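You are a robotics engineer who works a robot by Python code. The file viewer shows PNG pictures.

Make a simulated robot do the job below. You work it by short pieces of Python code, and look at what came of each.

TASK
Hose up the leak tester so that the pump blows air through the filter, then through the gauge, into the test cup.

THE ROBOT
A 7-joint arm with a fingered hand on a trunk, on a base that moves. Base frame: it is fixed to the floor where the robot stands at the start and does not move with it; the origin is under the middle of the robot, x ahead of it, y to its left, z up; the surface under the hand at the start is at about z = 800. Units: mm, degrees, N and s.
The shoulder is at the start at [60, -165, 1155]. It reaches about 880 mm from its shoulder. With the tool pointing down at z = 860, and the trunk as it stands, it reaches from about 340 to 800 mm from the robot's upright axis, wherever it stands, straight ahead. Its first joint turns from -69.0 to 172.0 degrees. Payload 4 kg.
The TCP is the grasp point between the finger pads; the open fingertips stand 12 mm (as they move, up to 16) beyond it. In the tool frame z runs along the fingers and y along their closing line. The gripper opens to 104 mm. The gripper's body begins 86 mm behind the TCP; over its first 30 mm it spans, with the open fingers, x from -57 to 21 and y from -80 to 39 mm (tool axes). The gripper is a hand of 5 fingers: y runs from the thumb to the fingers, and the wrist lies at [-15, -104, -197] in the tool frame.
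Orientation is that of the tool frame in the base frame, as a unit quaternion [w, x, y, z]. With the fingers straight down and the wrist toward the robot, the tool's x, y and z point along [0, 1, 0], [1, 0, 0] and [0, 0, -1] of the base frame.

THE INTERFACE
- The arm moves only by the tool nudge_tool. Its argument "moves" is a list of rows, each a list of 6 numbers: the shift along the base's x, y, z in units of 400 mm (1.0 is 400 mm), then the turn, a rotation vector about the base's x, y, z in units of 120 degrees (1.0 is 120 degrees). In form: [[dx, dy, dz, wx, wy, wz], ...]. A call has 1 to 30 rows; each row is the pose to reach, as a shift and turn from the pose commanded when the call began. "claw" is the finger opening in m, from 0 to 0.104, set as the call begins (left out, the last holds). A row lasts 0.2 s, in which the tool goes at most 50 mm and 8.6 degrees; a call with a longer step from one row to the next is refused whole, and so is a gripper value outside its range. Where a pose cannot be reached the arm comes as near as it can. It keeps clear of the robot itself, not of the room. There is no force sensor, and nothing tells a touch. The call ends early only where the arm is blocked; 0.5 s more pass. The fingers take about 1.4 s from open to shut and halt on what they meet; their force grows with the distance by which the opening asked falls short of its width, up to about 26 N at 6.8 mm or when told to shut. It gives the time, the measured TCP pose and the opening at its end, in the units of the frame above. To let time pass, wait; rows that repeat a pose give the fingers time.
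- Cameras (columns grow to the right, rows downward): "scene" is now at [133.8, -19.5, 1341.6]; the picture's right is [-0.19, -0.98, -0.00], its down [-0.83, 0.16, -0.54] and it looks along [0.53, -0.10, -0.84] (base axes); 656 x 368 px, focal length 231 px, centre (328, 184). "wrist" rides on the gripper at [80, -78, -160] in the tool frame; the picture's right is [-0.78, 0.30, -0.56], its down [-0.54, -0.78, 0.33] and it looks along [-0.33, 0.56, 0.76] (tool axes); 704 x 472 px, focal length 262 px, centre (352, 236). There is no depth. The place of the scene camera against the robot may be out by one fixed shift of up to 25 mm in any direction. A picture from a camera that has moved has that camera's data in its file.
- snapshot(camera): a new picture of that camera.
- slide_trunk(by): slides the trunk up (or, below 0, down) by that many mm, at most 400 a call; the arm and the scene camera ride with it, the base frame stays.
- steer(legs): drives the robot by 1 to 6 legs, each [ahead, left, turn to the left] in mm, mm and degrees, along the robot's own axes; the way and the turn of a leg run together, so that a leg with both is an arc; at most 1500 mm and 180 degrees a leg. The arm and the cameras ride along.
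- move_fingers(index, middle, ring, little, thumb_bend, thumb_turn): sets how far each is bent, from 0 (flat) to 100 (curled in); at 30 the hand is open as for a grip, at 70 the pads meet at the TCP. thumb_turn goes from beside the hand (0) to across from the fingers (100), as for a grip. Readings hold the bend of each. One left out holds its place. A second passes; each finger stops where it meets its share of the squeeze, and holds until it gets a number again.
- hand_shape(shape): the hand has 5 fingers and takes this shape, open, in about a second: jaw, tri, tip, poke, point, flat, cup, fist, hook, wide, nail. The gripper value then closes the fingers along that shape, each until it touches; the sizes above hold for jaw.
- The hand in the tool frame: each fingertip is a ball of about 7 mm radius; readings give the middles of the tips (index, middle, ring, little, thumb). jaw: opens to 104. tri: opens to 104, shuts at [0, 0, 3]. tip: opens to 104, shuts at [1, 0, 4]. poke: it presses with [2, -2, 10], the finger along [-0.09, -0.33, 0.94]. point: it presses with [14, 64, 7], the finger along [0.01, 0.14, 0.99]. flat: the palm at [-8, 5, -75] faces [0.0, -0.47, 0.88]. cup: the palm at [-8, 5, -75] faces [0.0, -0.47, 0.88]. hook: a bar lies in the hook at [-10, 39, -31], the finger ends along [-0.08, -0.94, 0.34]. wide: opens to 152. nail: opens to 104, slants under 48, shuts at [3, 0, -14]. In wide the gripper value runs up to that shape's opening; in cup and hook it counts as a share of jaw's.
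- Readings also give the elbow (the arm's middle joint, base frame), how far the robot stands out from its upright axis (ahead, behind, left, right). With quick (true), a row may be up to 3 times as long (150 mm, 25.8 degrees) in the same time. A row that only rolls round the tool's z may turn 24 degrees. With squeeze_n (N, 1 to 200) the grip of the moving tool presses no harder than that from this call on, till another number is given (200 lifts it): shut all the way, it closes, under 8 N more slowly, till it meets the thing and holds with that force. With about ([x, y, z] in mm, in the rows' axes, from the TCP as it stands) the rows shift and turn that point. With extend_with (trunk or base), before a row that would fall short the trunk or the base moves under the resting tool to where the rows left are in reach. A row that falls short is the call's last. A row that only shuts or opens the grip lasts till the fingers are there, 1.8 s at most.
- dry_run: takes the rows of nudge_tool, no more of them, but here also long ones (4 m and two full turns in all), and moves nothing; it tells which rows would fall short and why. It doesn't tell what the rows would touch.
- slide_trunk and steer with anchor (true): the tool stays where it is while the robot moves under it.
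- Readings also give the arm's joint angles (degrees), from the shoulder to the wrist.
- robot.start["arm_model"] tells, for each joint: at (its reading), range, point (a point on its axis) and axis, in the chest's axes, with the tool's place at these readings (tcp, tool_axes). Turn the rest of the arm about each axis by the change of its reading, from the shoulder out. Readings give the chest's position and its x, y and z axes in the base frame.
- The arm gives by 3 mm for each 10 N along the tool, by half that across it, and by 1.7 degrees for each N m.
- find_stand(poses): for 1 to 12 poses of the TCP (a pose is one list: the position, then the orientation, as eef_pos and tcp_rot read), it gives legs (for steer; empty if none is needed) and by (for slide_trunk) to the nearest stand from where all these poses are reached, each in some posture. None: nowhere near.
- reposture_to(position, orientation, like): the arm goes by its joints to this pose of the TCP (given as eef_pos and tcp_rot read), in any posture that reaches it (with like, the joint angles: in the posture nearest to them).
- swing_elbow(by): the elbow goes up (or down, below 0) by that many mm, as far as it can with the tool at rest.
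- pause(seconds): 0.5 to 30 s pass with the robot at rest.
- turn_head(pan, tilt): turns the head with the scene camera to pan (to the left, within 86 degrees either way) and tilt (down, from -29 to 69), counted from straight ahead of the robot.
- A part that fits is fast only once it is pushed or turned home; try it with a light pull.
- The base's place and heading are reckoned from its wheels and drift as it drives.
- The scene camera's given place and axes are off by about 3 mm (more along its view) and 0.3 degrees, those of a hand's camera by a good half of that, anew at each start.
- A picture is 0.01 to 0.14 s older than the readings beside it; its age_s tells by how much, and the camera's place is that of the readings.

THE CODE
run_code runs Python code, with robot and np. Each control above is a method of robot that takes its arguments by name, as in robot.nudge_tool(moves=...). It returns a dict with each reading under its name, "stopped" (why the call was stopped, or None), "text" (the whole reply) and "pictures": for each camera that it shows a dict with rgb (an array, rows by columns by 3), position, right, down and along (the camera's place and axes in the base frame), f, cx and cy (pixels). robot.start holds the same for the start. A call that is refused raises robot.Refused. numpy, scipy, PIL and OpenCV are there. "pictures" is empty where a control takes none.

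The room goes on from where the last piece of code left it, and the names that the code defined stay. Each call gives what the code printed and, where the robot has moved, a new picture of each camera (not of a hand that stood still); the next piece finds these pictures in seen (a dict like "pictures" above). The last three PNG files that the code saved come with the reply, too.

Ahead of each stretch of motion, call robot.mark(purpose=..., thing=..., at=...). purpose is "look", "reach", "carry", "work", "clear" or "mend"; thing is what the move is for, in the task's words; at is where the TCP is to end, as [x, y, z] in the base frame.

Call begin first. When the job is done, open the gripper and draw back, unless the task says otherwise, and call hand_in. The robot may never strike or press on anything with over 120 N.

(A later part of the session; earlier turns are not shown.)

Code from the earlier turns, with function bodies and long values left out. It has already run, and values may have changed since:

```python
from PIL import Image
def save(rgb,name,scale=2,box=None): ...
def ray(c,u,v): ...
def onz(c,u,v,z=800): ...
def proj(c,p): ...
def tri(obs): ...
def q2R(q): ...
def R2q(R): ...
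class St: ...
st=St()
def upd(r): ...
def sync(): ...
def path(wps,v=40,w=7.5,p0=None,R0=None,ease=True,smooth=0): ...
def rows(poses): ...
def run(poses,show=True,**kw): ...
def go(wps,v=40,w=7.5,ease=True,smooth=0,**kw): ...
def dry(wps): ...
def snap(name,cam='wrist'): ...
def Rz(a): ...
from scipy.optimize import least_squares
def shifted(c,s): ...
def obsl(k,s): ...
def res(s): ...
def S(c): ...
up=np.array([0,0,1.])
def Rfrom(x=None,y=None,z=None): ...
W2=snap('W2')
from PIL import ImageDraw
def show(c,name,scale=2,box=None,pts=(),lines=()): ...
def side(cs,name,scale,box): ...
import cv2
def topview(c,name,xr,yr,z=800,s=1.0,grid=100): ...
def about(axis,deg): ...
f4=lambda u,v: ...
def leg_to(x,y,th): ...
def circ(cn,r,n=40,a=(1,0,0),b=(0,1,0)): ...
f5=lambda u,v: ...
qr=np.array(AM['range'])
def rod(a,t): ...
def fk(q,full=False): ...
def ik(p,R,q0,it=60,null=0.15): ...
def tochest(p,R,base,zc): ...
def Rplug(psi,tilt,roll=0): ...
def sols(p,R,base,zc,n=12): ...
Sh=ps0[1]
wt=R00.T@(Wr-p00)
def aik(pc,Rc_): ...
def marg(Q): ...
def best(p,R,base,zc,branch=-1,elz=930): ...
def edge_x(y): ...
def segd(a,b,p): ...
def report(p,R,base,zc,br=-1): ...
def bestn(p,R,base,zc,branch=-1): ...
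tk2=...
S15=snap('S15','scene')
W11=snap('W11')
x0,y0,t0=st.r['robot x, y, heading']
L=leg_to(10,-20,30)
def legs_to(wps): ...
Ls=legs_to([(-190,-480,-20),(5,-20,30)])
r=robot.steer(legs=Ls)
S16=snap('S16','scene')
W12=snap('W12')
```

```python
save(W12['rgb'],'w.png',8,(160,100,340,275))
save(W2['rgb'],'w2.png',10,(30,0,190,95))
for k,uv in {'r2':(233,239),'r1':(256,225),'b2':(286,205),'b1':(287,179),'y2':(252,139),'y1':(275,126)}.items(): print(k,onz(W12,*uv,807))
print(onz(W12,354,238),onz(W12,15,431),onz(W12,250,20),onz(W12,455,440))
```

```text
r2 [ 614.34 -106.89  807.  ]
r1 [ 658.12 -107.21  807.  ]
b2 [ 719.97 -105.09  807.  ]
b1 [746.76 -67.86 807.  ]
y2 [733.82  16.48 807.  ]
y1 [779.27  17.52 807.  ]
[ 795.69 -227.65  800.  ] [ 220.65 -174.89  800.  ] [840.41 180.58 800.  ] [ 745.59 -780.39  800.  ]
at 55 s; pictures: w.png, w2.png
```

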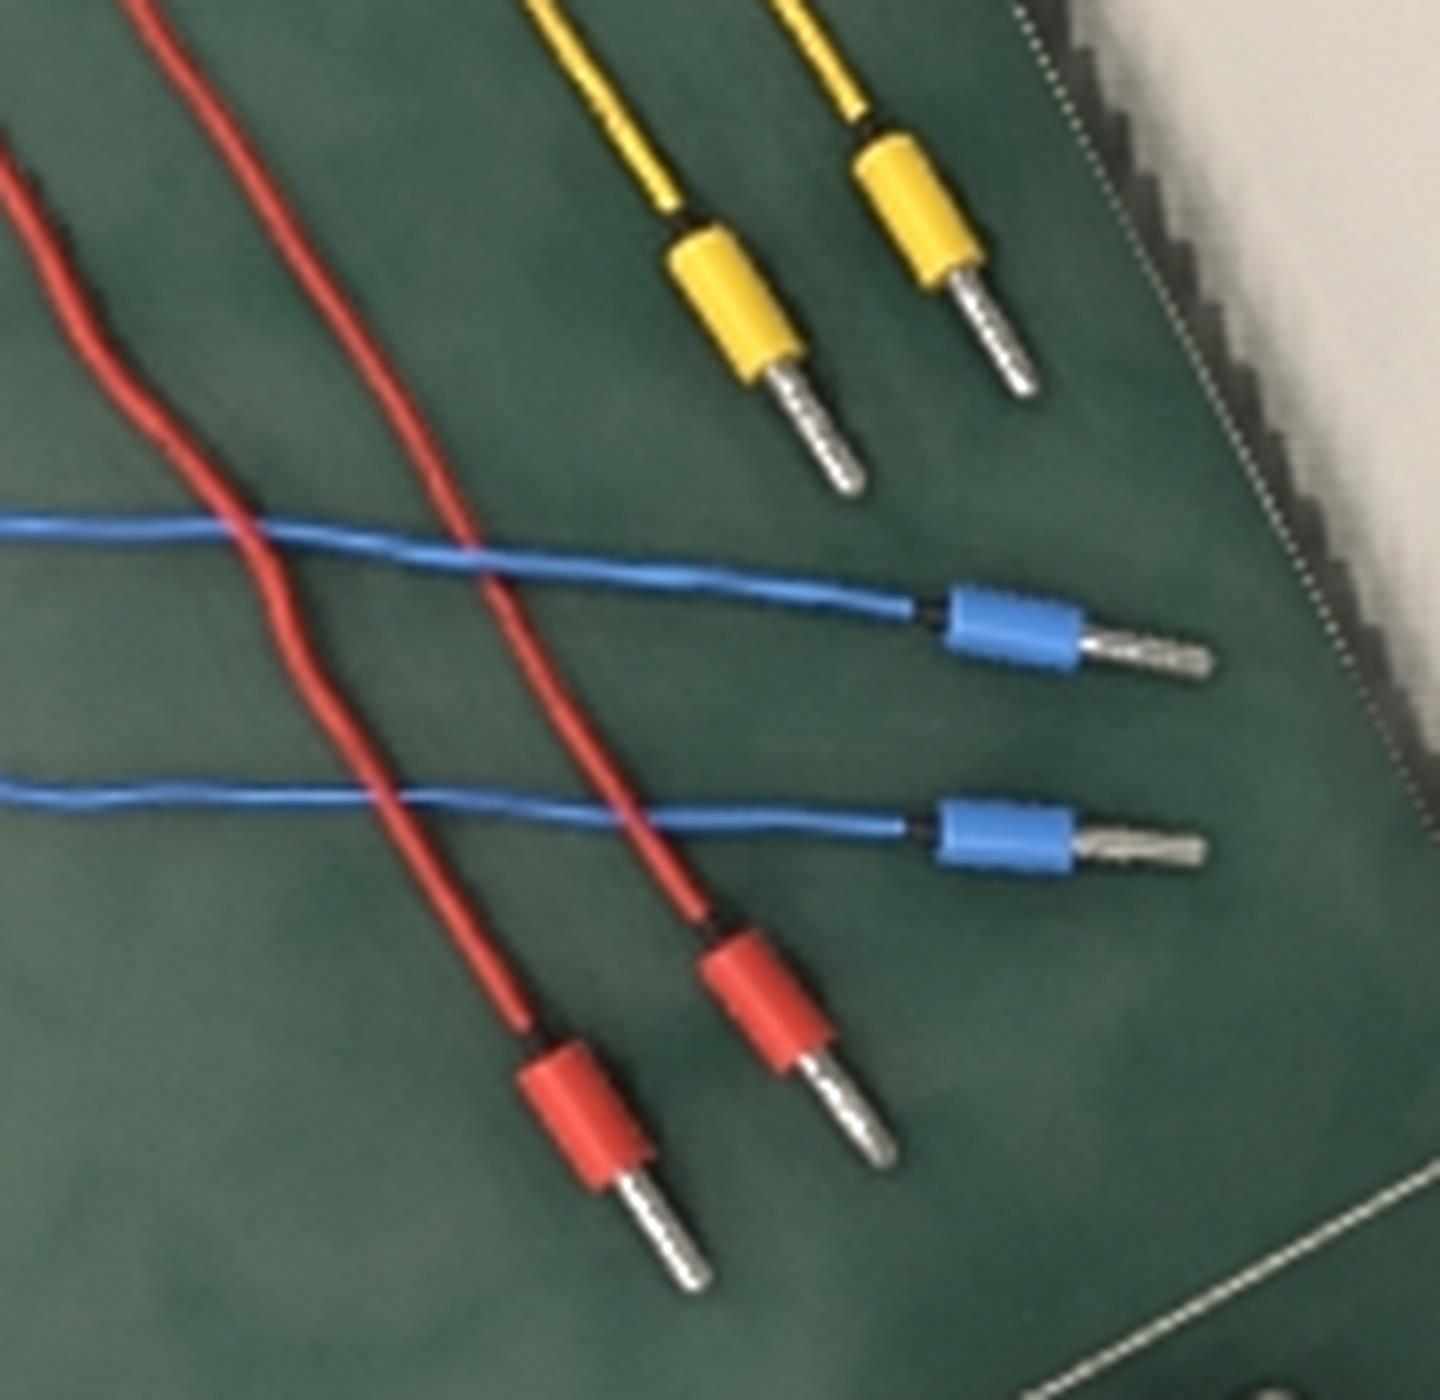

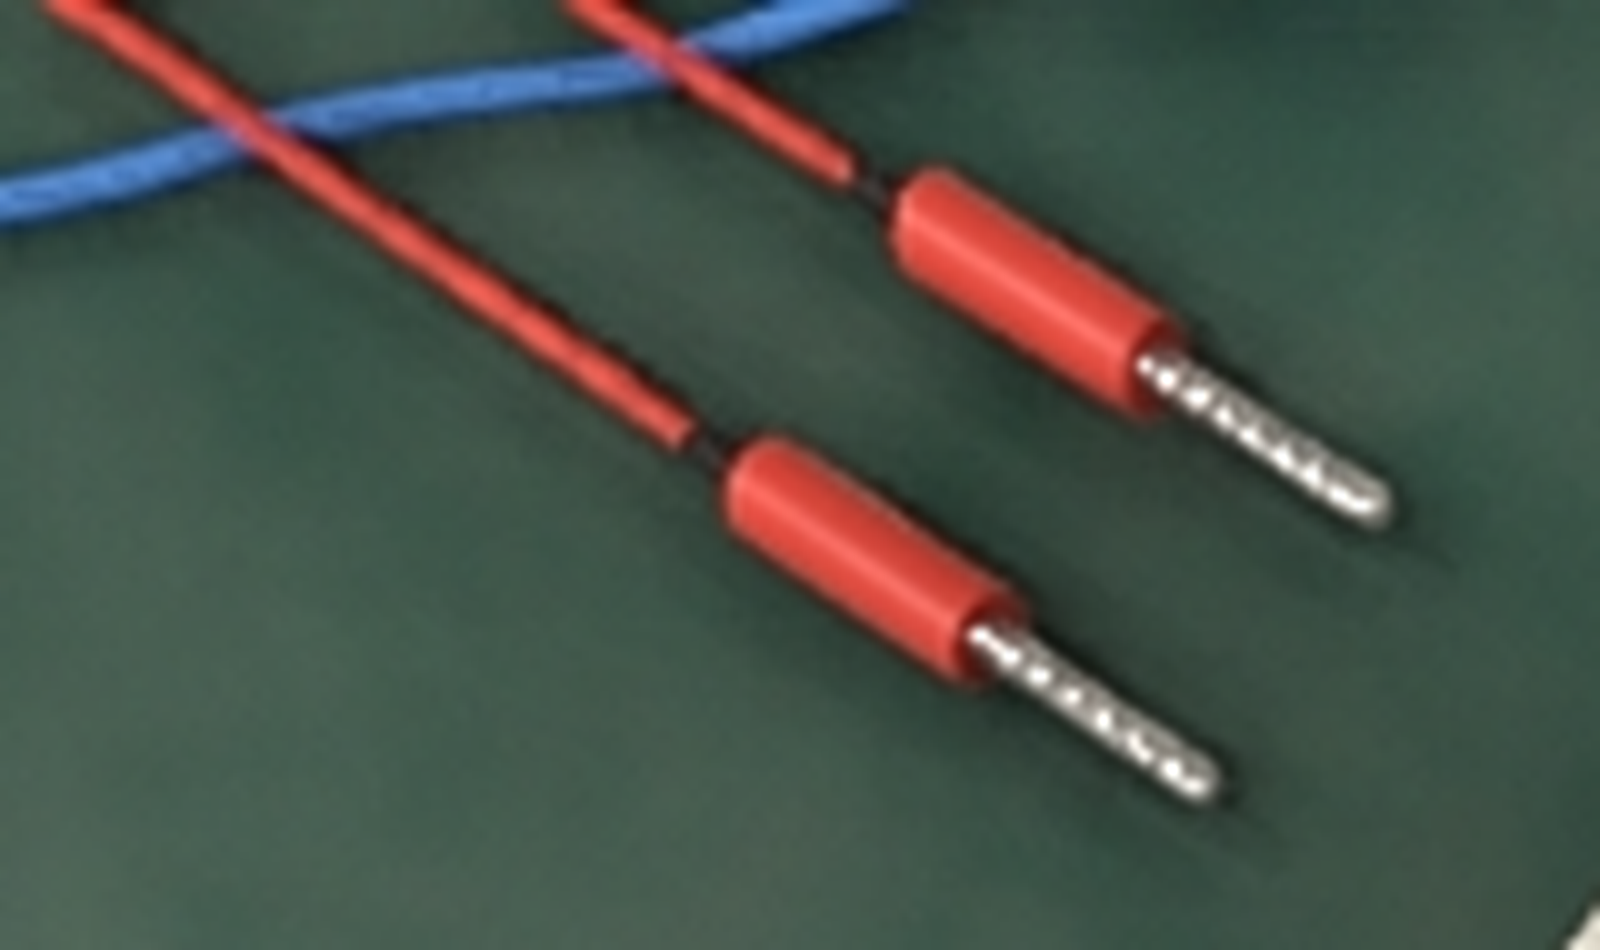

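```python
f8=lambda u,v:(160+u/8,100+v/8)
Z=807
a,b,c_=[onz(W12,*f8(*x),Z) for x in[(550,1060),(622,1175),(702,1290)]]
print(a,b,c_,np.linalg.norm(b-a),np.linalg.norm(c_-b),np.degrees(np.arctan2(*(c_-a)[[1,0]])))
print('width',np.linalg.norm(onz(W12,*f8(518,1078),Z)-onz(W12,*f8(585,1040),Z)),np.linalg.norm(onz(W12,*f8(1005,800),Z)-onz(W12,*f8(1005,870),Z)))
a1,b1_,c1=[onz(W12,*f8(*x),Z) for x in[(938,830),(1073,842),(1208,851)]]
print(a1,b1_,c1,np.linalg.norm(b1_-a1),np.linalg.norm(c1-b1_),np.degrees(np.arctan2(*(c1-a1)[[1,0]])))
r2c=(a+b)/2
base=tuple(st.r['robot x, y, heading']);zc=st.r['chest position'][2]
for tilt in(30,38):
  for psi in(-87,-75,-62,-50):
    for ro in(0,10):
        m,q,el=bestn(r2c,Rplug(psi,tilt,ro),base,zc);print(tilt,psi,ro,round(m),None if q is None else np.round(q),None if q is None else np.round(el))
```

```text
[615.08 -94.18 807.  ] [ 612.91 -122.13  807.  ] [ 611.99 -151.76  807.  ] 28.03408465060286 29.639197587920123 -93.07664646092027
width 15.190052534416559 15.467988780505658
[708.45 -95.39 807.  ] [ 731.79 -112.92  807.  ] [ 756.45 -130.59  807.  ] 29.19000348714791 30.338003879784466 -36.259206786332285
30 -87 0 6 [  66.   29.  -97.   33.   91. -109. -140.] [ 458. -126. 1116.]
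30 -87 10 14 [  67.   38.  -96.   52.   88. -101. -126.] [ 461. -175. 1131.]
30 -75 0 6 [  66.   33.  -95.   45.   83. -109. -142.] [ 458. -147. 1118.]
30 -75 10 13 [  66.   40.  -95.   60.   81. -102. -131.] [ 458. -188. 1130.]
30 -62 0 6 [  64.   36.  -94.   56.   75. -109. -146.] [ 457. -167. 1117.]
30 -62 10 13 [  65.   43.  -93.   68.   73. -102. -137.] [ 455. -204. 1128.]
30 -50 0 6 [  63.   39.  -93.   65.   67. -109. -150.] [ 453. -186. 1116.]
30 -50 10 13 [  63.   45.  -93.   76.   65. -102. -142.] [ 450. -220. 1127.]
38 -87 0 6 [  62.    1.   84.   21. -104. -109. -164.] [ 418.  -10. 1086.]
38 -87 10 9 [  65.   33.  -95.   45.   84. -106. -124.] [ 458. -146. 1117.]
38 -75 0 3 [  64.   28.  -94.   40.   77. -112. -139.] [ 453. -123. 1105.]
38 -75 10 9 [  64.   36.  -94.   55.   76. -106. -127.] [ 457. -165. 1116.]
38 -62 0 6 [  66.   33. -100.   54.   74. -109. -141.] [ 458. -146. 1116.]
38 -62 10 9 [  63.   39.  -92.   66.   67. -106. -132.] [ 453. -186. 1115.]
38 -50 0 6 [  65.   36.  -99.   64.   66. -109. -144.] [ 456. -168. 1117.]
38 -50 10 13 [  66.   42. -100.   75.   65. -102. -135.] [ 456. -199. 1130.]
at 55 s; pictures: none, as the robot has not moved
```

```python
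def fam(p,R,base=None,zc=None,br=1,mm=6,step=3,quiet=False):
    base=base or tuple(st.r['robot x, y, heading']);zc=zc or st.r['chest position'][2]
    Q,el=aik(*tochest(p,R,base,zc))
    if not len(Q):
        if not quiet: print('   none')
        return []
    m=np.minimum(Q-qr[:,0],qr[:,1]-Q).min(1);ok=(m>mm)&(np.sign(Q[:,5])==br)&(Q[:,1]<90)&(Q[:,2]<10)
    idx=np.where(ok)[0]
    idx=idx[np.argsort(Q[idx,2])]
    if not quiet:
      for i in idx[::step]:
        E=Rz(base[2]).apply(el[i])+[base[0],base[1],zc]
        print('   ',np.round(Q[i]).astype(int),'m',round(m[i]),'elbow',np.round(E).astype(int))
    return Q[idx]
for k,p,psi,tl,ro in [('r2',r2c,-93,35,0),('r2',r2c,-93,35,8),('r1',[658,-107,810],-86,35,8),('b2',[720,-105,810],-36,35,0),('b1',[747,-68,810],-39,35,0),
  ('gI',[560,-266,844],-6,35,0),('gI',[560,-266,844],-6,35,25),('pO',[540,-485,844],-6,35,0),('pO',[540,-485,844],-6,35,25),('fI',[505,-765,844],-6,35,0),('fI',[505,-765,844],-6,35,25)]:
    R=Rplug(psi,tl,ro);print(k,psi,tl,ro,'wrist',np.round(p+R.apply(wt)));fam(p,R)
```

```text
r2 -93 35 0 wrist [725.  12. 960.]
    [  69   17 -141   12  -49  107   35] m 6 elbow [ 447  -64 1108]
    [  67   19 -122   12  -66  109   36] m 6 elbow [ 446  -67 1105]
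r2 -93 35 8 wrist [703.  13. 973.]
    [  78   27 -136   39  -57   94   51] m 11 elbow [ 472 -108 1164]
    [  73   30 -117   39  -73   99   54] m 16 elbow [ 468 -127 1144]
    [ 66  32 -96  39 -90 106  55] m 9 elbow [ 459 -140 1120]
r1 -86 35 8 wrist [731.  24. 976.]
   none
b2 -36 35 0 wrist [680.  53. 963.]
    [  79   23 -140   42  -88   84   12] m 7 elbow [ 469  -83 1165]
    [  74   27 -121   42 -105   91   11] m 24 elbow [ 467 -106 1144]
    [  67   29 -101   42 -122   97    9] m 18 elbow [ 459 -121 1119]
    [  60   29  -80   42 -139  102    5] m 13 elbow [ 447 -128 1091]
    [  53   27  -60   42 -158  105   -1] m 6 elbow [ 432 -126 1065]
    [ 43   9   0  42 141 102 -22] m 13 elbow [ 381  -62 1011]
b1 -39 35 0 wrist [715.  92. 963.]
   none
gI -6 35 0 wrist [ 446. -149.  997.]
    [  83   76 -131  115 -148   89   20] m 16 elbow [ 384 -372 1216]
    [  15   77  -55  115 -158   97    6] m 6 elbow [ 333 -402 1156]
gI -6 35 25 wrist [ 438. -223. 1027.]
pO -6 35 0 wrist [ 426. -368.  997.]
pO -6 35 25 wrist [ 418. -442. 1027.]
fI -6 35 0 wrist [ 391. -648.  997.]
fI -6 35 25 wrist [ 383. -722. 1027.]
   none
at 55 s; pictures: none, as the robot has not moved
```

```python
print(st.mR.apply([1,0,0]))
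def dryq(wps):
    r=robot.dry_run(moves=rows([(np.array(p,float),R) for p,R in wps])); return r['text'].split('fingertips')[0].strip()
via=[([620,-150,1050],Rplug(60,10,5)),([600,-120,980],Rplug(0,25,5))]
for psi in(-93,-80,-68,-55):
    for tl,ro in((30,0),(30,10),(38,10)):
        R=Rplug(psi,tl,ro)
        print(psi,tl,ro,dryq(via+[(r2c+[0,0,80],R),(r2c,R)])[:260])
```

```text
[-0.4   0.92  0.04]
-93 30 0 every row is in reach
-93 30 10 every row is in reach
-93 38 10 every row is in reach
-80 30 0 every row is in reach
-80 30 10 every row is in reach
-80 38 10 every row is in reach
-68 30 0 every row is in reach
-68 30 10 every row is in reach
-68 38 10 every row is in reach
-55 30 0 would fall short: row 3, 4 (row 3: joint 6, 7 at its end (1 is at the shoulder); short by 92.0 mm and 56.0 degrees; another posture of the arm reaches the last pose; with extend_with the robot looks for a place from which the rows are in reach)
-55 30 10 would fall short: row 3, 4 (row 3: joint 6, 7 at its end (1 is at the shoulder); short by 91.0 mm and 55.0 degrees; another posture of the arm reaches the last pose; with extend_with the robot looks for a place from which the rows are in reach)
-55 38 10 every row is in reach
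at 58 s; pictures: scene, wrist
```

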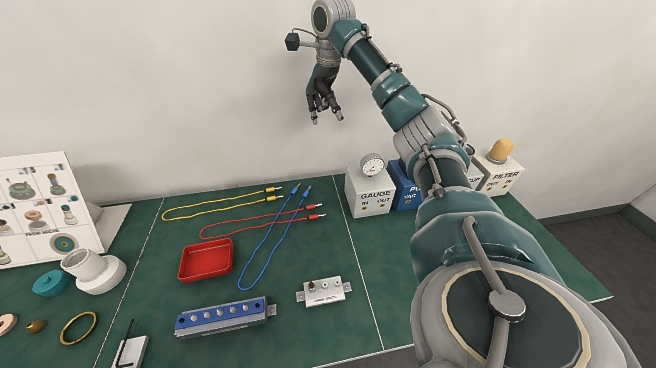

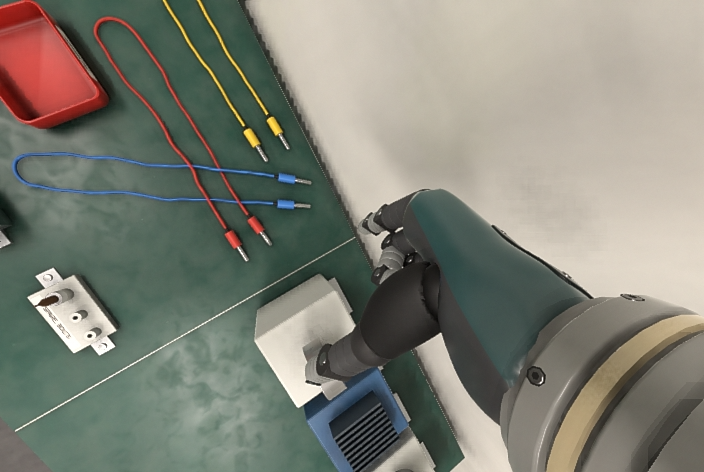

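```python
def rows(poses):
    out=[];prev=np.zeros(3)
    for p,R in poses:
        v=np.degrees((R*st.R.inv()).as_rotvec());n=np.linalg.norm(v)
        if n>90:
            v2=v*(n-360)/n
            if np.linalg.norm(v2-prev)<np.linalg.norm(v-prev): v=v2
        prev=v
        out.append([*map(float,(np.array(p)-st.p)/400),*map(float,v/120)])
    return out
def dryp(wps,v=60,w=12):
    ps=path(wps,v=v,w=w,ease=False)
    while len(ps)>30: v*=1.1;w*=1.1;ps=path(wps,v=v,w=w,ease=False)
    r=robot.dry_run(moves=rows(ps)); return f'{len(ps)} rows: '+r['text'].split('fingertips')[0].strip()
for psi,tl,ro in((-93,30,0),(-93,35,10),(-70,35,10),(-55,30,10),(-40,35,0)):
    R=Rplug(psi,tl,ro)
    print(psi,tl,ro,dryp(via+[(r2c+[0,0,80],R),(r2c,R)])[:330])
print('ports',dryp([([620,-150,1050],Rplug(60,10,5)),([520,-200,950],Rplug(-6,35,0)),([500,-485,850],Rplug(-6,35,0)),([480,-765,850],Rplug(-6,35,0))]))
```

```text
-93 30 0 20 rows: would fall short: row 12, 13, 14, 15, 16, 17, 18, 19, 20 (row 12: joint 6, 7 at its end (1 is at the shoulder); short by 14.0 mm and 14.0 degrees; another posture of the arm reaches the last pose; with extend_with the robot looks for a place from which the rows are in reach)
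-93 35 10 20 rows: would fall short: row 11, 12, 13, 14, 15, 16, 17, 18, 19, 20 (row 11: joint 6, 7 at its end (1 is at the shoulder); short by 4.0 mm and 3.0 degrees; another posture of the arm reaches the last pose; with extend_with the robot looks for a place from which the rows are in reach)
-70 35 10 18 rows: would fall short: row 11, 12, 13, 14, 15, 16, 17, 18 (row 11: joint 6, 7 at its end (1 is at the shoulder); short by 4.0 mm and 3.0 degrees; another posture of the arm reaches the last pose; with extend_with the robot looks for a place from which the rows are in reach)
-55 30 10 17 rows: would fall short: row 12, 13, 14, 15, 16, 17 (row 12: joint 6, 7 at its end (1 is at the shoulder); short by 19.0 mm and 12.0 degrees; another posture of the arm reaches the last pose; with extend_with the robot looks for a place from which the rows are in reach)
-40 35 0 16 rows: would fall short: row 12, 13, 14, 15, 16 (row 12: joint 6, 7 at its end (1 is at the shoulder); short by 23.0 mm and 11.0 degrees; another posture of the arm reaches the last pose; with extend_with the robot looks for a place from which the rows are in reach)
ports 21 rows: would fall short: row 11, 12 (row 11: joint 6, 7 at its end (1 is at the shoulder); short by 16.0 mm and 8.0 degrees; another posture of the arm reaches the last pose; with extend_with the robot looks for a place from which the rows are in reach)
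at 60 s; pictures: scene, wrist
```

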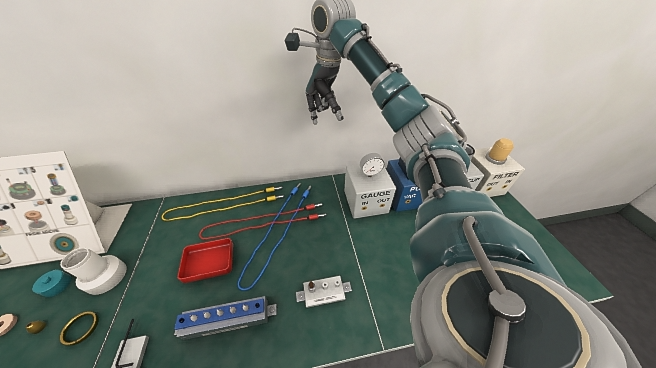

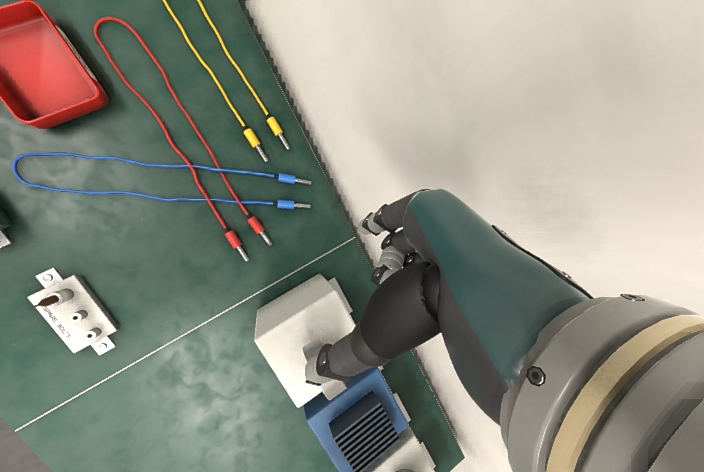

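```python
def swv(p,R,base=None,zc=None,br=-1):
    base=base or tuple(st.r['robot x, y, heading']);zc=zc or st.r['chest position'][2]
    pc,Rc_=tochest(p,R,base,zc)
    Q,el=aik(pc,Rc_)
    if not len(Q): return None
    w=pc+Rc_@wt-Sh;w/=np.linalg.norm(w)
    d0=-up-w*(-up@w);d0/=np.linalg.norm(d0);d1=np.cross(d0,w)
    E=el-Sh;s=np.degrees(np.arctan2(E@d1,E@d0))
    k=(np.sign(Q[:,5])==br)&(abs(Q[:,1])<=90)
    o=np.argsort(s[k]);Ew=Rz(base[2]).apply(el[k][o])+[base[0],base[1],zc]
    return s[k][o],Q[k][o],Ew
def line(p,R,**kw):
    o=swv(p,R,**kw)
    if o is None: return 'out of reach'
    s,Q,E=o;t=''
    for a in range(-120,121,6):
        i=np.abs(s-a).argmin();mg=np.minimum(Q[i]-qr[:,0],qr[:,1]-Q[i]);j=mg.argmin()
        t+=('#' if mg[j]>12 else '+' if mg[j]>5 else str(j+1))
    return t
hdr=''.join('|' if a%60==0 else ' ' for a in range(-120,121,6))
print(' '*22+hdr,' -120..120')
o=swv(st.mp,st.mR);i=np.abs(o[1]-st.r['joint angles']).sum(1).argmin();print('now swivel',o[0][i])
keys=[('now',st.mp,st.mR),('via60',[620,-150,1000],Rplug(60,20,0)),('via30',[620,-150,950],Rplug(30,30,0)),('via0',[620,-120,900],Rplug(0,35,0))]
for psi in(-93,-70):
  for ro in(0,10): keys.append((f'r2 {psi} {ro}',r2c,Rplug(psi,35,ro)))
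keys+=[('r1 -70 10',[658,-107,810],Rplug(-70,35,10)),('b2',[720,-105,810],Rplug(-36,35,0)),('b1',[747,-68,810],Rplug(-30,35,5))]
for nm,p in(('gI',[560,-266,844]),('pO',[540,-485,844]),('fI',[505,-765,844])):
  for ro in(0,20): keys.append((f'{nm} {ro}',p,Rplug(-6,35,ro)))
for b,z in((None,None),((30,100,30),1240),((30,100,10),1240)):
    print(b,z)
    for nm,p,R in keys: print(f'{nm:22s}'+line(p,R,base=b,zc=z),'  ',line(p,R,base=b,zc=z,br=1))
```

```text
|         |         |         |         |  -120..120
now swivel 48.28023934229728
None None
now                   ########++6666666666666666666++#######+33    ########++6666666665666666777777777777777
via60                 +22222222222++######################11133    +2222222222277775555555555+++#######11133
via30                 222222222222222++######################33    222222222222222++#+++5555555555555+++##33
via0                  2222222222222222++####+++66666666677777++    2222222222222222++####+++6655555566+++###
r2 -93 0              ++++++6666666666666666666666666666666666+    ++++++6666666666666665555666666666666666+
r2 -93 10             #++++++7777766666666666666666666666+++###    #########+++66666666666566666666666+++###
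r2 -70 0              7777777777777777666666666666666666666+++#    #++++++++++++666666666666666666666666+++#
r2 -70 10             77777777277777777777666666666666666++####    ++22222222+++++66666666655666666666++####
r1 -70 10             7777777777777777777776666666666666+++####    #####+++######+++66666665555666666+++####
b2                    5+##++++##############++++777777777777777    ####++++##############+++555555+++#######
b1                    5+###+++###############++++77777777777777    #####+++###############+5555555++########
gI 0                  ++22222222222222++##############++77777++    5557222222222222++#######++5555555555++##
gI 20                 ###++2222222222+++##############++77777+3    5777+2222222222+++55555555555555555++++#3
pO 0                  ###################################+11111    55555557775555555555555555555555555555111
pO 20                 ##################################+111111    ##+777777++55555555555555555++++##+111111
fI 0                  33333+++############################+++11    33333+77777755555555555555+++#######+++11
fI 20                 33333333333++############################    33333333333++55555555++##################
(30, 100, 30) 1240
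now                   #######++66666666666666666666++#####+3333    #######++66666666656666666667777777773333
via60                 ##############+++++++#############1111111    ##########++55555555555++#########1111111
via30                 #####+++++++++#####################+11111    +++++++++7777755555555555555555555++11111
via0                  +222222222222222++##########++++++++77773    5527222222222222++######++5555555555++##3
r2 -93 0              77777777777777777666666666666666666666+++    #########+++66666666666666666666666666+++
r2 -93 10             77777777777777777766666666666666666++####    ###########+++666666666656666666666++####
r2 -70 0              77+++#+++#####++666666666666666666666++##    ######+++#####++666666666656666666666++##
r2 -70 10             77+++++++++++###++66666666666666666++####    ###++++++++++###++66666666566666666++####
r1 -70 10             777+++##########++6666777666666666+++####    ################++6666666555666666+++####
b2                    55+#####################++++++7777777777+    ########################++5555555++######
b1                    5####+++###################++77777777777+    #####+++###############++5555555+########
gI 0                  +########++++++++###################+7771    555555777++++++++##+++++55555555555555511
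gI 20                 ###################################+11111    +++77777+++++55555555555555555555+++11111
pO 0                  ###################################+11111    55555555777755555555555555555555555551111
pO 20                 #################################++111111    #++7777777+5555555555555++#######++111111
fI 0                  out of reach    out of reach
fI 20                 out of reach    out of reach
(30, 100, 10) 1240
now                   ########+++6666666666666666+++##########+    ########+++6666665555666666++777777777+++
via60                 2222222222222++#######################333    222222222222257755555555++############333
via30                 2222222222222222+#######################3    2222222222222222+55555555555555555++++##3
via0                  2222222222222222++########+++++++++777777    2222222222222222++######+555555555++####+
r2 -93 0              out of reach    out of reach
r2 -93 10             ++77777777777776666666666666666666+++####    ++++++++++++++66666666555666666666+++####
r2 -70 0              77772222222+++++66666667666666666666+++##    22222222222+++++66666666655666666666+++##
r2 -70 10             72222222222222+++77777766666666666+++####    22222222222222++++6666665556666666+++####
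r1 -70 10             7777777777777777777777777666666+++++#####    ++2222222++++++#++++66655555566+++++#####
b2                    5522222222+++++###########++++77777777777    +222222222+++++#########+5555555++#######
b1                    55222222222+++++###########+++77777777777    22222222222+++++########+5555555++#######
gI 0                  +222222222222222++#################++7777    5555222222222222++#####+++5555555555555++
gI 20                 #+++222222222+++###################+77777    +777722222222++55555555555555555++++####3
pO 0                  ########################################+    5555557777+++5555555555555555555555555555
pO 20                 ########################################1    ++7777777++++5555555555555++############1
fI 0                  out of reach    out of reach
fI 20                 out of reach    out of reach
at 60 s; pictures: none, as the robot has not moved
```

```python
keys=[('r2 -93 0',r2c,Rplug(-93,35,0)),('r2 -83 5',r2c,Rplug(-83,35,5)),('r1 -80 5',[658,-107,810],Rplug(-80,35,5)),('y2 -65 10',[734,16,810],Rplug(-65,35,10)),('y1 -60 12',[779,17,810],Rplug(-60,38,12)),
('mid',[560,-180,900],Rplug(-40,35,0)),('gI 0',[560,-266,844],Rplug(-6,35,0)),('gI 20',[560,-266,844],Rplug(-6,35,20)),('gO 20',[555,-330,844],Rplug(-6,35,20))]
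print(' '*22+hdr)
for by,th,z in((250,35,1240),(300,45,1240),(350,35,1240),(300,55,1240),(300,45,1180),(400,35,1200)):
    b=(edge_x(by)-215,by,th);print(b,z)
    for nm,p,R in keys: print(f'{nm:22s}'+line(p,R,base=b,zc=z))
```

```text
|         |         |         |         |
(49.128750000000025, 250, 35) 1240
r2 -93 0              7777++++++++++++66666666666666666666+++##
r2 -83 5              7++#############+++6666666666666666+++###
r1 -80 5              77+++############+++66667777766666+++####
y2 -65 10             77+++############++++7777777777+++#######
y1 -60 12             77777+++++++++++++++77777777777777+++++++
mid                   ########################+++666666+7777111
gI 0                  +#################################++11111
gI 20                 #################################+1111111
gO 20                 ################################++1111111
(53.753750000000025, 300, 45) 1240
r2 -93 0              777++++#########+++6666667776666666+++###
r2 -83 5              +#################+++666667777666+++#####
r1 -80 5              5++#################+++++7777777777++++##
y2 -65 10             5+###################++++77777777++++####
y1 -60 12             5+++#################+++777777777777+++++
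mid                   ################################++1111111
gI 0                  ++++++++#########################++111111
gI 20                 #++++++++++#####################++1111111
gO 20                 333333333333++##################++1111111
(58.378750000000025, 350, 35) 1240
r2 -93 0              777+++++++####+++++++7777777777777+++++++
r2 -83 5              5+##################++++6677777777+++####
r1 -80 5              5++###################+++777777777777++++
y2 -65 10             5+####################+++7777777777+++++#
y1 -60 12             5+++################++++777777777777777++
mid                   ##################################++11111
gI 0                  +++##############################++111111
gI 20                 #################################+1111111
gO 20                 33333333++########################++11111
(53.753750000000025, 300, 55) 1240
r2 -93 0              333+++###########+++66666777777666++++###
r2 -83 5              +++################+++66667777777+++##+++
r1 -80 5              53++#################+++++7777777777+++++
y2 -65 10             +####################++++777777777+++####
y1 -60 12             ++###################+++77777777777++++++
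mid                   ################################++1111111
gI 0                  333333333333+++#################++1111111
gI 20                 333333333333333++##############++11111111
gO 20                 1###33333333333333++###########++11111111
(53.753750000000025, 300, 45) 1180
r2 -93 0              +++###########++666666666666666666666+++#
r2 -83 5              +################++66666666666666666++#+1
r1 -80 5              5+###############+++666666666776666+++###
y2 -65 10             +#################+++6666666777766++#####
y1 -60 12             +####################+++++777777777++++##
mid                   ########################++++++++++1111111
gI 0                  ################################+11111111
gI 20                 ###############################++11111111
gO 20                 ###++++++++++#################++111111111
(63.003750000000025, 400, 35) 1200
r2 -93 0              5++++#############++++6666777777777777777
r2 -83 5              5+##################++++6666777777777++++
r1 -80 5              5+####################+++++77777777777777
y2 -65 10             +#####################+++++7777777777++++
y1 -60 12             5#######################+++77777777777777
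mid                   #################################+1111111
gI 0                  #################################+1111111
gI 20                 ################################++1111111
gO 20                 333333333333++###################++111111
at 60 s; pictures: none, as the robot has not moved
```

```python
Rn=Rplug(87,0)
pre=np.array([r2c[0],r2c[1],865.])
print(dryp([(pre,Rn),(pre-[0,0,55],Rn)]))
robot.mark(purpose="reach",thing="red hose plug",at=[float(r2c[0]),float(r2c[1]),811])
r=go([(pre+[15,0,90],Rn),(pre,Rn)],claw=0.026,smooth=1)
print(r['fingertips'],r['bend'])
W13=snap('W13');S17=snap('S17','scene')
save(W13['rgb'],'w.png',7,(220,190,420,370))
```

```text
6 rows: every row is in reach
t 64.4 pos [ 614.4 -108.   866.9] err [0.4  0.16 1.9 ] rot err [-0.41 -0.07  0.25] gap 25.9 stopped None q [16.9, 69.3, -36.5, 112.1, 28.2, -68.8, 75.0] elbow [344.6, -386.7, 1118.3]
[[0.1, 20.1, 3.9], [-9.9, -4.0, -47.1], [-25.0, -6.1, -55.6], [-37.6, -8.0, -62.1], [0.5, -21.1, 3.0]] [60.0, 93.0, 95.0, 96.0, 60.0, 100.0]
at 64 s; pictures: scene, wrist, w.png
```

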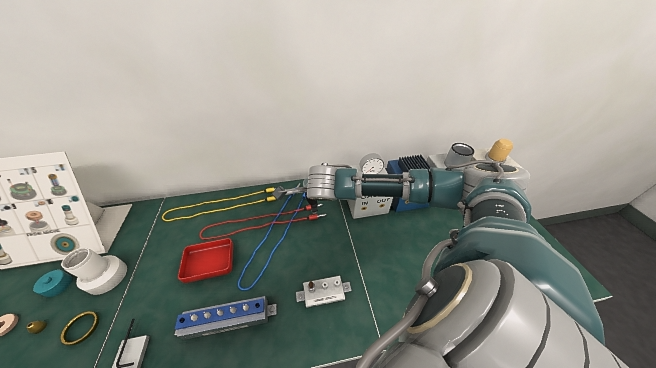

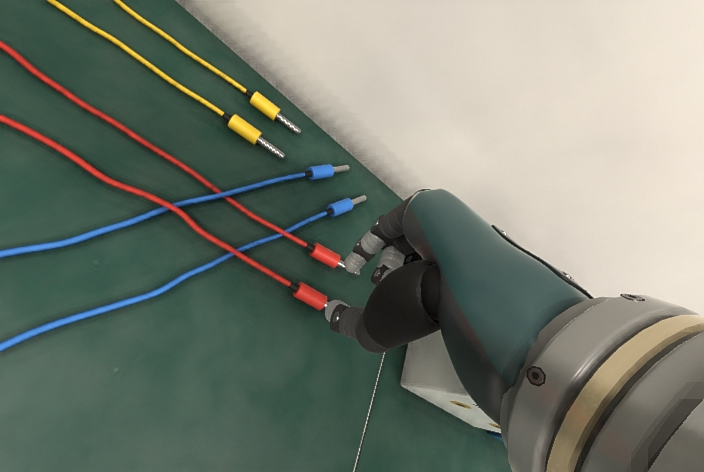

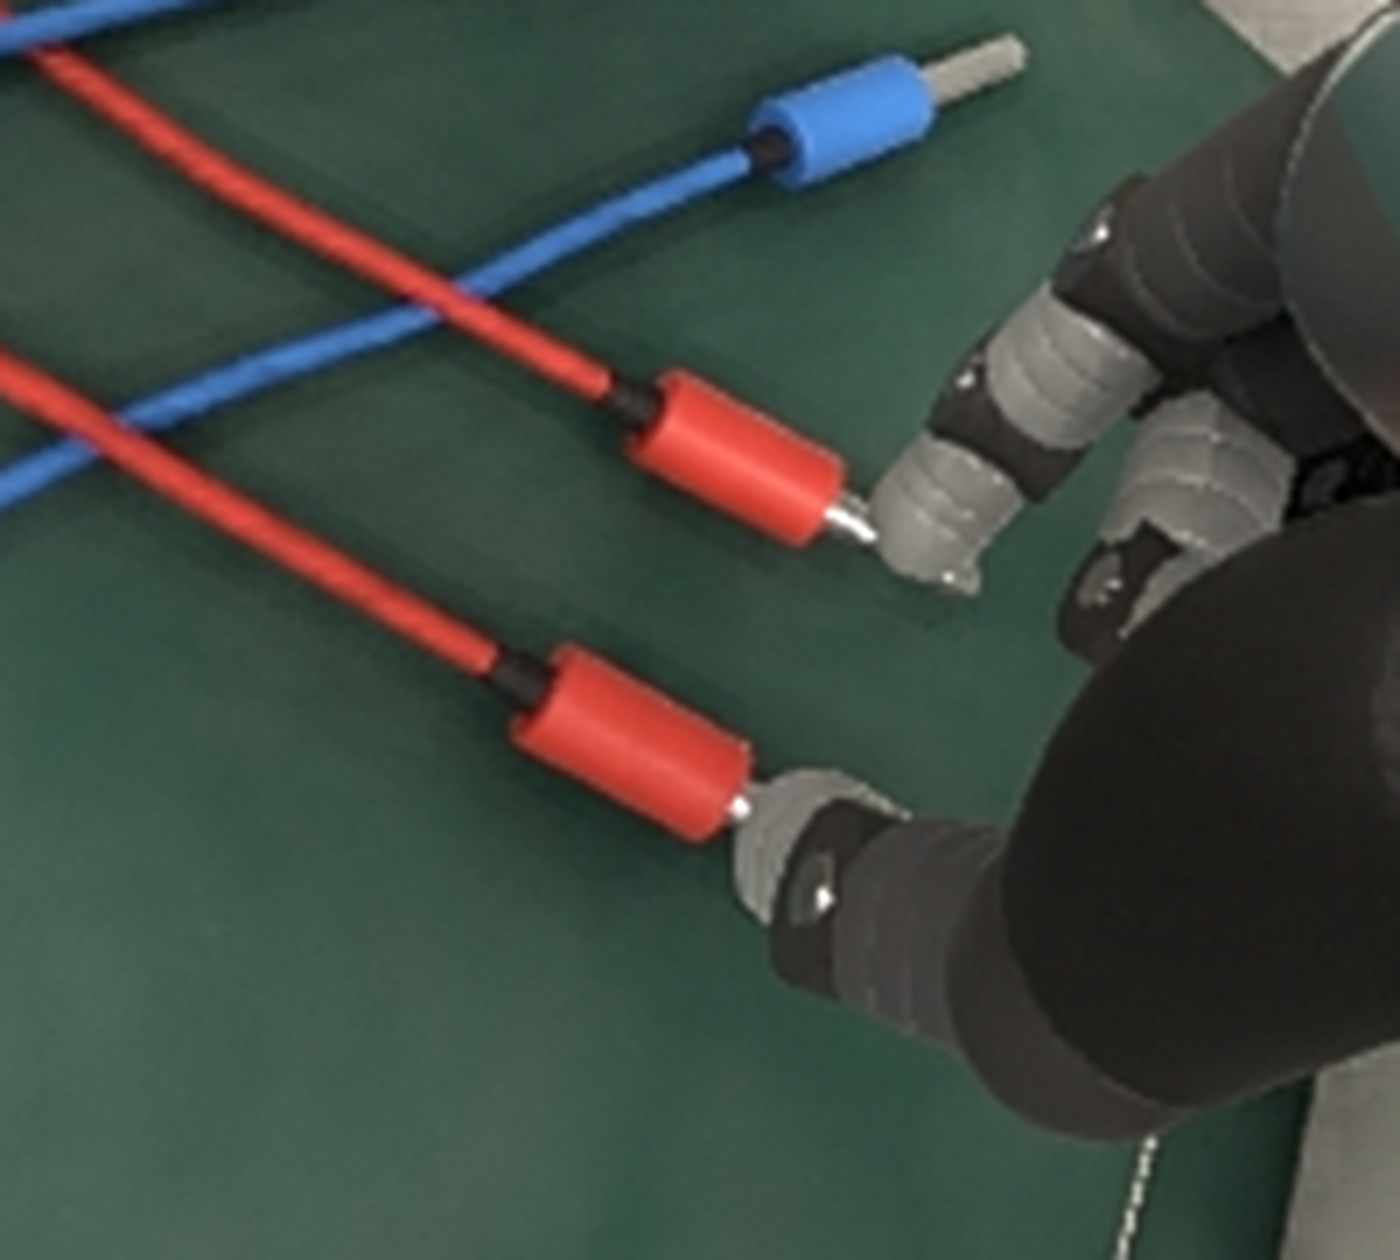

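```python
from scipy import ndimage as ndi
from scipy.spatial import ConvexHull
def projn(c,P_):
    q=np.asarray(P_,float)-c['position'];z=q@c['along']
    return np.stack([c['cx']+c['f']*(q@c['right'])/z,c['cy']+c['f']*(q@c['down'])/z],-1)
def chroma(c,col):
    im=np.asarray(c['rgb']).astype(float);R_,G_,B_=im[...,0],im[...,1],im[...,2]
    return {'r':R_-G_,'b':B_-(R_+G_)/2,'y':(R_+G_)/2-B_}[col]
def blob_contour(c,col,uv,rad,thr=None,up_=4):
    m=chroma(c,col);x0,y0=max(0,int(uv[0]-rad)),max(0,int(uv[1]-rad))
    sub=m[y0:int(uv[1]+rad),x0:int(uv[0]+rad)]
    big=cv2.resize(sub.astype('f4'),None,fx=up_,fy=up_,interpolation=cv2.INTER_LINEAR)
    if thr is None: thr=0.5*(np.percentile(big,97)*0.9+np.percentile(big,30))
    b=(big>thr).astype('uint8');k=max(3,int(rad*up_/5))|1
    bo=cv2.morphologyEx(b,cv2.MORPH_OPEN,cv2.getStructuringElement(cv2.MORPH_ELLIPSE,(k,k)))
    lab,n=ndi.label(bo)
    cs=np.array(ndi.center_of_mass(bo,lab,range(1,n+1)));j=np.linalg.norm(cs[:,::-1]/up_+[x0,y0]-uv,axis=1).argmin()+1
    keep=cv2.dilate((lab==j).astype('uint8'),np.ones((7,7),'uint8'))&b
    ct=max(cv2.findContours(keep,cv2.RETR_EXTERNAL,cv2.CHAIN_APPROX_NONE)[0],key=len)[:,0,:].astype(float)
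    hull=cv2.convexHull(ct.astype('f4'))
    d=np.array([cv2.pointPolygonTest(hull,(float(a),float(b_)),True) for a,b_ in ct])
    ct=ct[d<2.5]
    return (ct[::2]+0.5)/up_+[x0,y0]
def adir(yaw,pit): 
    y,p=np.radians(yaw),np.radians(pit);return np.array([np.cos(y)*np.cos(p),np.sin(y)*np.cos(p),np.sin(p)])
TH=np.linspace(0,2*np.pi,36,endpoint=False)
def cyl_hull(c,cen,a,L,D):
    b=np.cross(a,[0.01,0.02,1]);b/=np.linalg.norm(b);d=np.cross(a,b)
    ring=D/2*(np.cos(TH)[:,None]*b+np.sin(TH)[:,None]*d)
    uv=projn(c,np.r_[cen+a*L/2+ring,cen-a*L/2+ring]);return ConvexHull(uv),uv
def hull_res(c,pts,cen,a,L,D):
    h,_=cyl_hull(c,cen,a,L,D);return (pts@h.equations[:,:2].T+h.equations[:,2]).max(1)+0.125
plugs={'r2':('r',[614,-108,807],-93),'r1':('r',[658,-107,807],-88),'b2':('b',[720,-105,807],-36),'b1':('b',[747,-68,807],-39),'y2':('y',[734,16,807],-88),'y1':('y',[779,17,807],-88)}
fit={}
for k,(col,p,yaw) in plugs.items():
    ob_=[]
    for c in (W12,W13):
        dist=np.linalg.norm(np.array(p)-c['position']);ob_.append((c,blob_contour(c,col,proj(c,p),30*262/dist)))
    f=least_squares(lambda x:np.concatenate([hull_res(c,pts,x[:3],adir(x[3],0),x[4],x[5]) for c,pts in ob_]),[*p,yaw,28,15],loss='soft_l1',f_scale=0.3)
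    fit[k]=f.x;print(k,f.x,f.fun.std())
def showfit(c,name,scale,box,cyls=(),pts2=(),pts=()):
    im=Image.fromarray(np.asarray(c['rgb']).astype('uint8')).crop(box);im=im.resize((int(im.width*scale),int(im.height*scale)),Image.BICUBIC);d=ImageDraw.Draw(im)
    T=lambda uv:tuple((np.array(uv)-box[:2])*scale)
    for cen,a,L,D in cyls:
        h,uv=cyl_hull(c,np.array(cen),a,L,D);v=[T(uv[i]) for i in h.vertices];d.line(v+v[:1],fill=(0,255,255))
    for q in pts2:
        u,v=T(q);d.ellipse([u-1,v-1,u+1,v+1],fill=(255,255,255))
    for p in pts:
        u,v=T(proj(c,p));d.ellipse([u-3,v-3,u+3,v+3],outline=(255,0,255))
    im.save(name);return im
cy=[]
for x in fit.values():
    a=adir(x[3],0);cy+=[(x[:3],a,x[4],x[5]),(x[:3]+a*(14+15),a,30,6.5)]
showfit(W13,'w.png',6,(200,80,400,330),cy,pts=[st.mp+st.mR.apply(st.r['fingertips'][i]) for i in(0,4)]);
```

```text
r2 [ 614.36 -106.89  809.52  -93.05   27.1    13.88] 0.3016552392728725
r1 [ 657.54 -106.7   809.43  -88.53   26.93   14.01] 0.3149657102161888
b2 [ 720.23 -103.63  807.98  -36.75   27.98   13.91] 0.5374813912275022
b1 [746.23 -67.03 809.65 -40.89  26.43  13.67] 0.40307379982847613
y2 [734.02  17.53 809.44 -90.65  26.92  13.69] 0.22525671542492376
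y1 [777.85  16.94 809.15 -90.97  27.23  13.83] 0.22912850975957139
at 64 s; pictures: w.png
```

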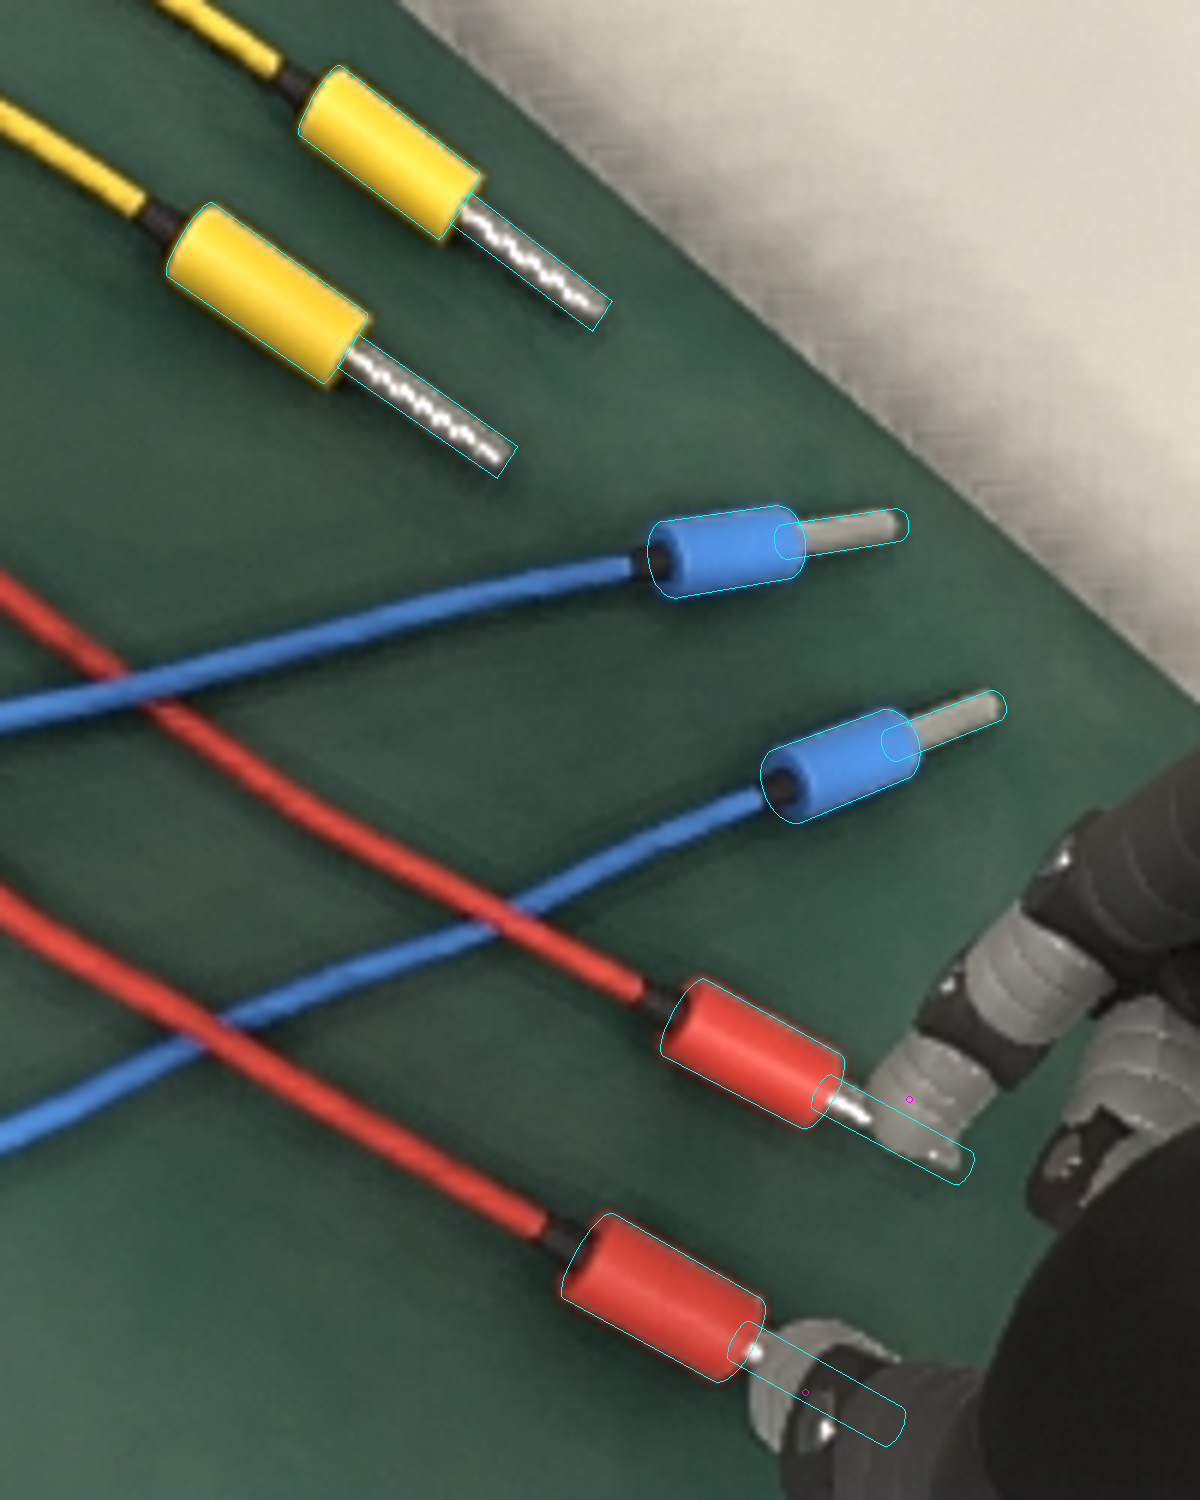

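```python
def corr(p,R):
    "command that should give the measured pose p,R, by the present following error"
    return np.array(p,float)-(st.mp-st.p),(st.R*st.mR.inv())*R
g=np.array([614.8,-106.9,811.0])
r=go([corr(g,Rn)],v=25)
print(r['fingertips'][0],r['fingertips'][4])
Wa=snap('Wa')
r=run([(st.p,st.R)],claw=0.0,squeeze_n=12)
print(r['fingertips'][0],r['fingertips'][4])
Wb=snap('Wb')
side([Wa,Wb],'w.png',6,(280,230,410,350))
```

```text
t 65.5 pos [ 614.4 -106.6  812.2] err [0.   0.46 3.1 ] rot err [-0.09 -0.24  0.  ] gap 27.3 stopped None q [13.9, 64.3, -38.3, 105.9, 21.9, -63.6, 76.5] elbow [338.4, -374.3, 1094.0]
[0.1, 20.1, 3.9] [0.5, -21.1, 3.0]
t 66.2 pos [ 614.9 -106.5  812.9] err [0.5  0.56 3.8 ] rot err [-0. -0.  0.] gap 15.7 stopped None q [14.0, 64.3, -38.3, 105.8, 22.3, -63.6, 76.3] elbow [338.4, -374.3, 1094.0]
[-0.1, 14.1, 4.5] [0.4, -19.0, 3.9]
at 66 s; pictures: scene, wrist, w.png
```

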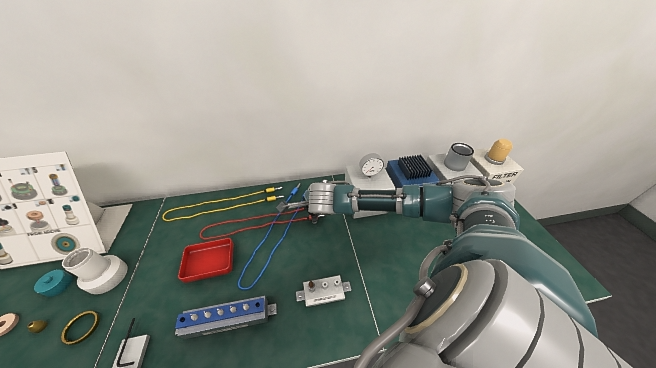

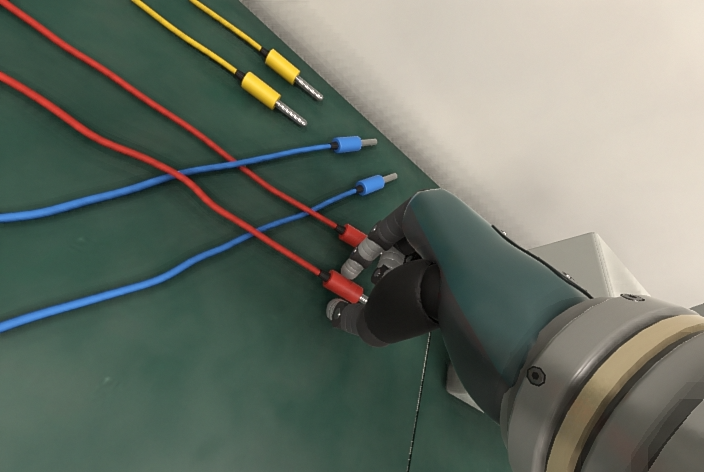

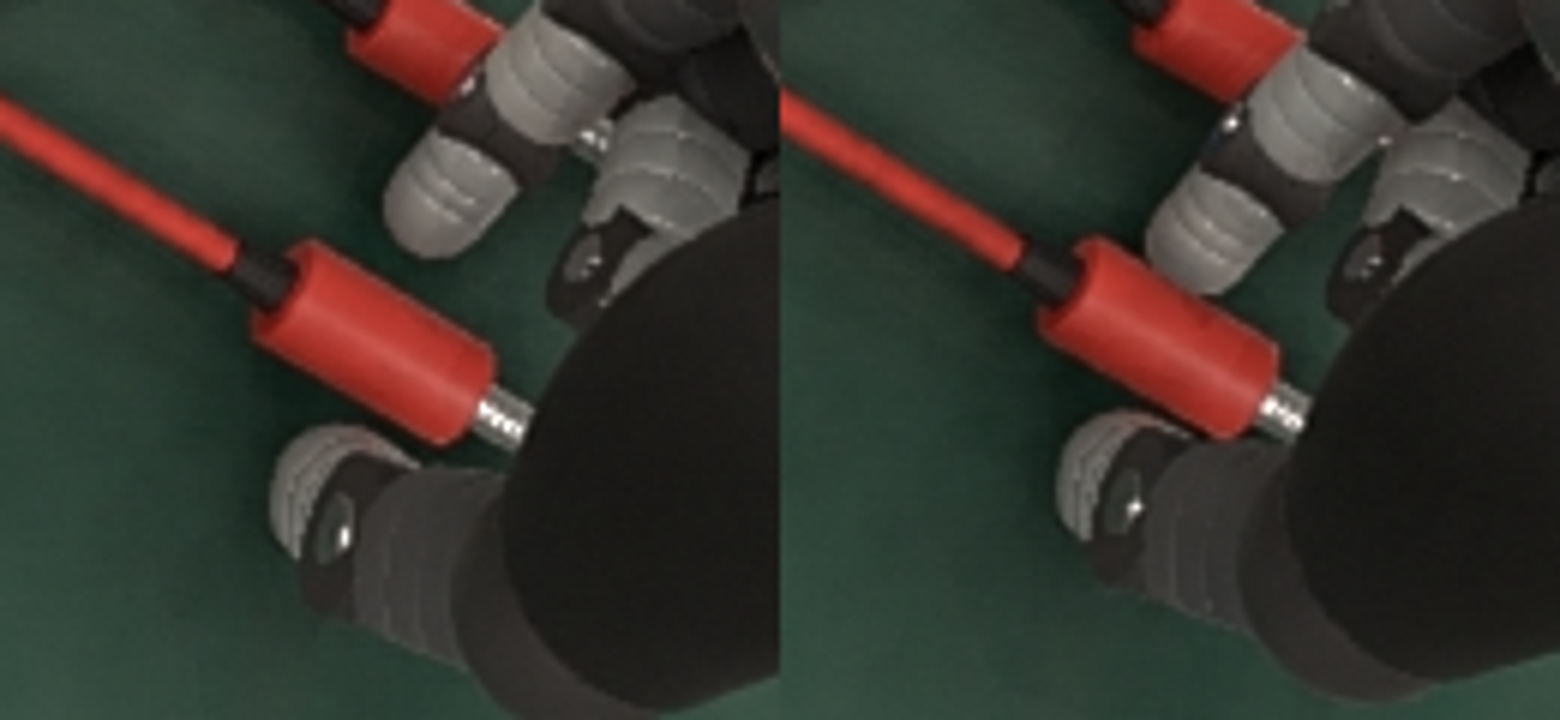

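```python
r=run([(st.p+[0,0,2.0],st.R)]*2,claw=0.0,squeeze_n=20)
print(r['fingertips'][0],r['fingertips'][4])
Wc=snap('Wc')
side([Wb,Wc],'w.png',6,(280,230,410,350))
```

```text
t 67.4 pos [ 615.4 -106.2  812.4] err [1.   0.86 1.3 ] rot err [-0.17 -0.16  0.  ] gap 7.6 stopped None q [14.0, 64.3, -38.3, 106.0, 22.0, -63.9, 76.6] elbow [338.4, -374.3, 1094.0]
[0.6, 8.3, 3.5] [-1.5, -14.0, 2.5]
at 67 s; pictures: scene, wrist, w.png
```

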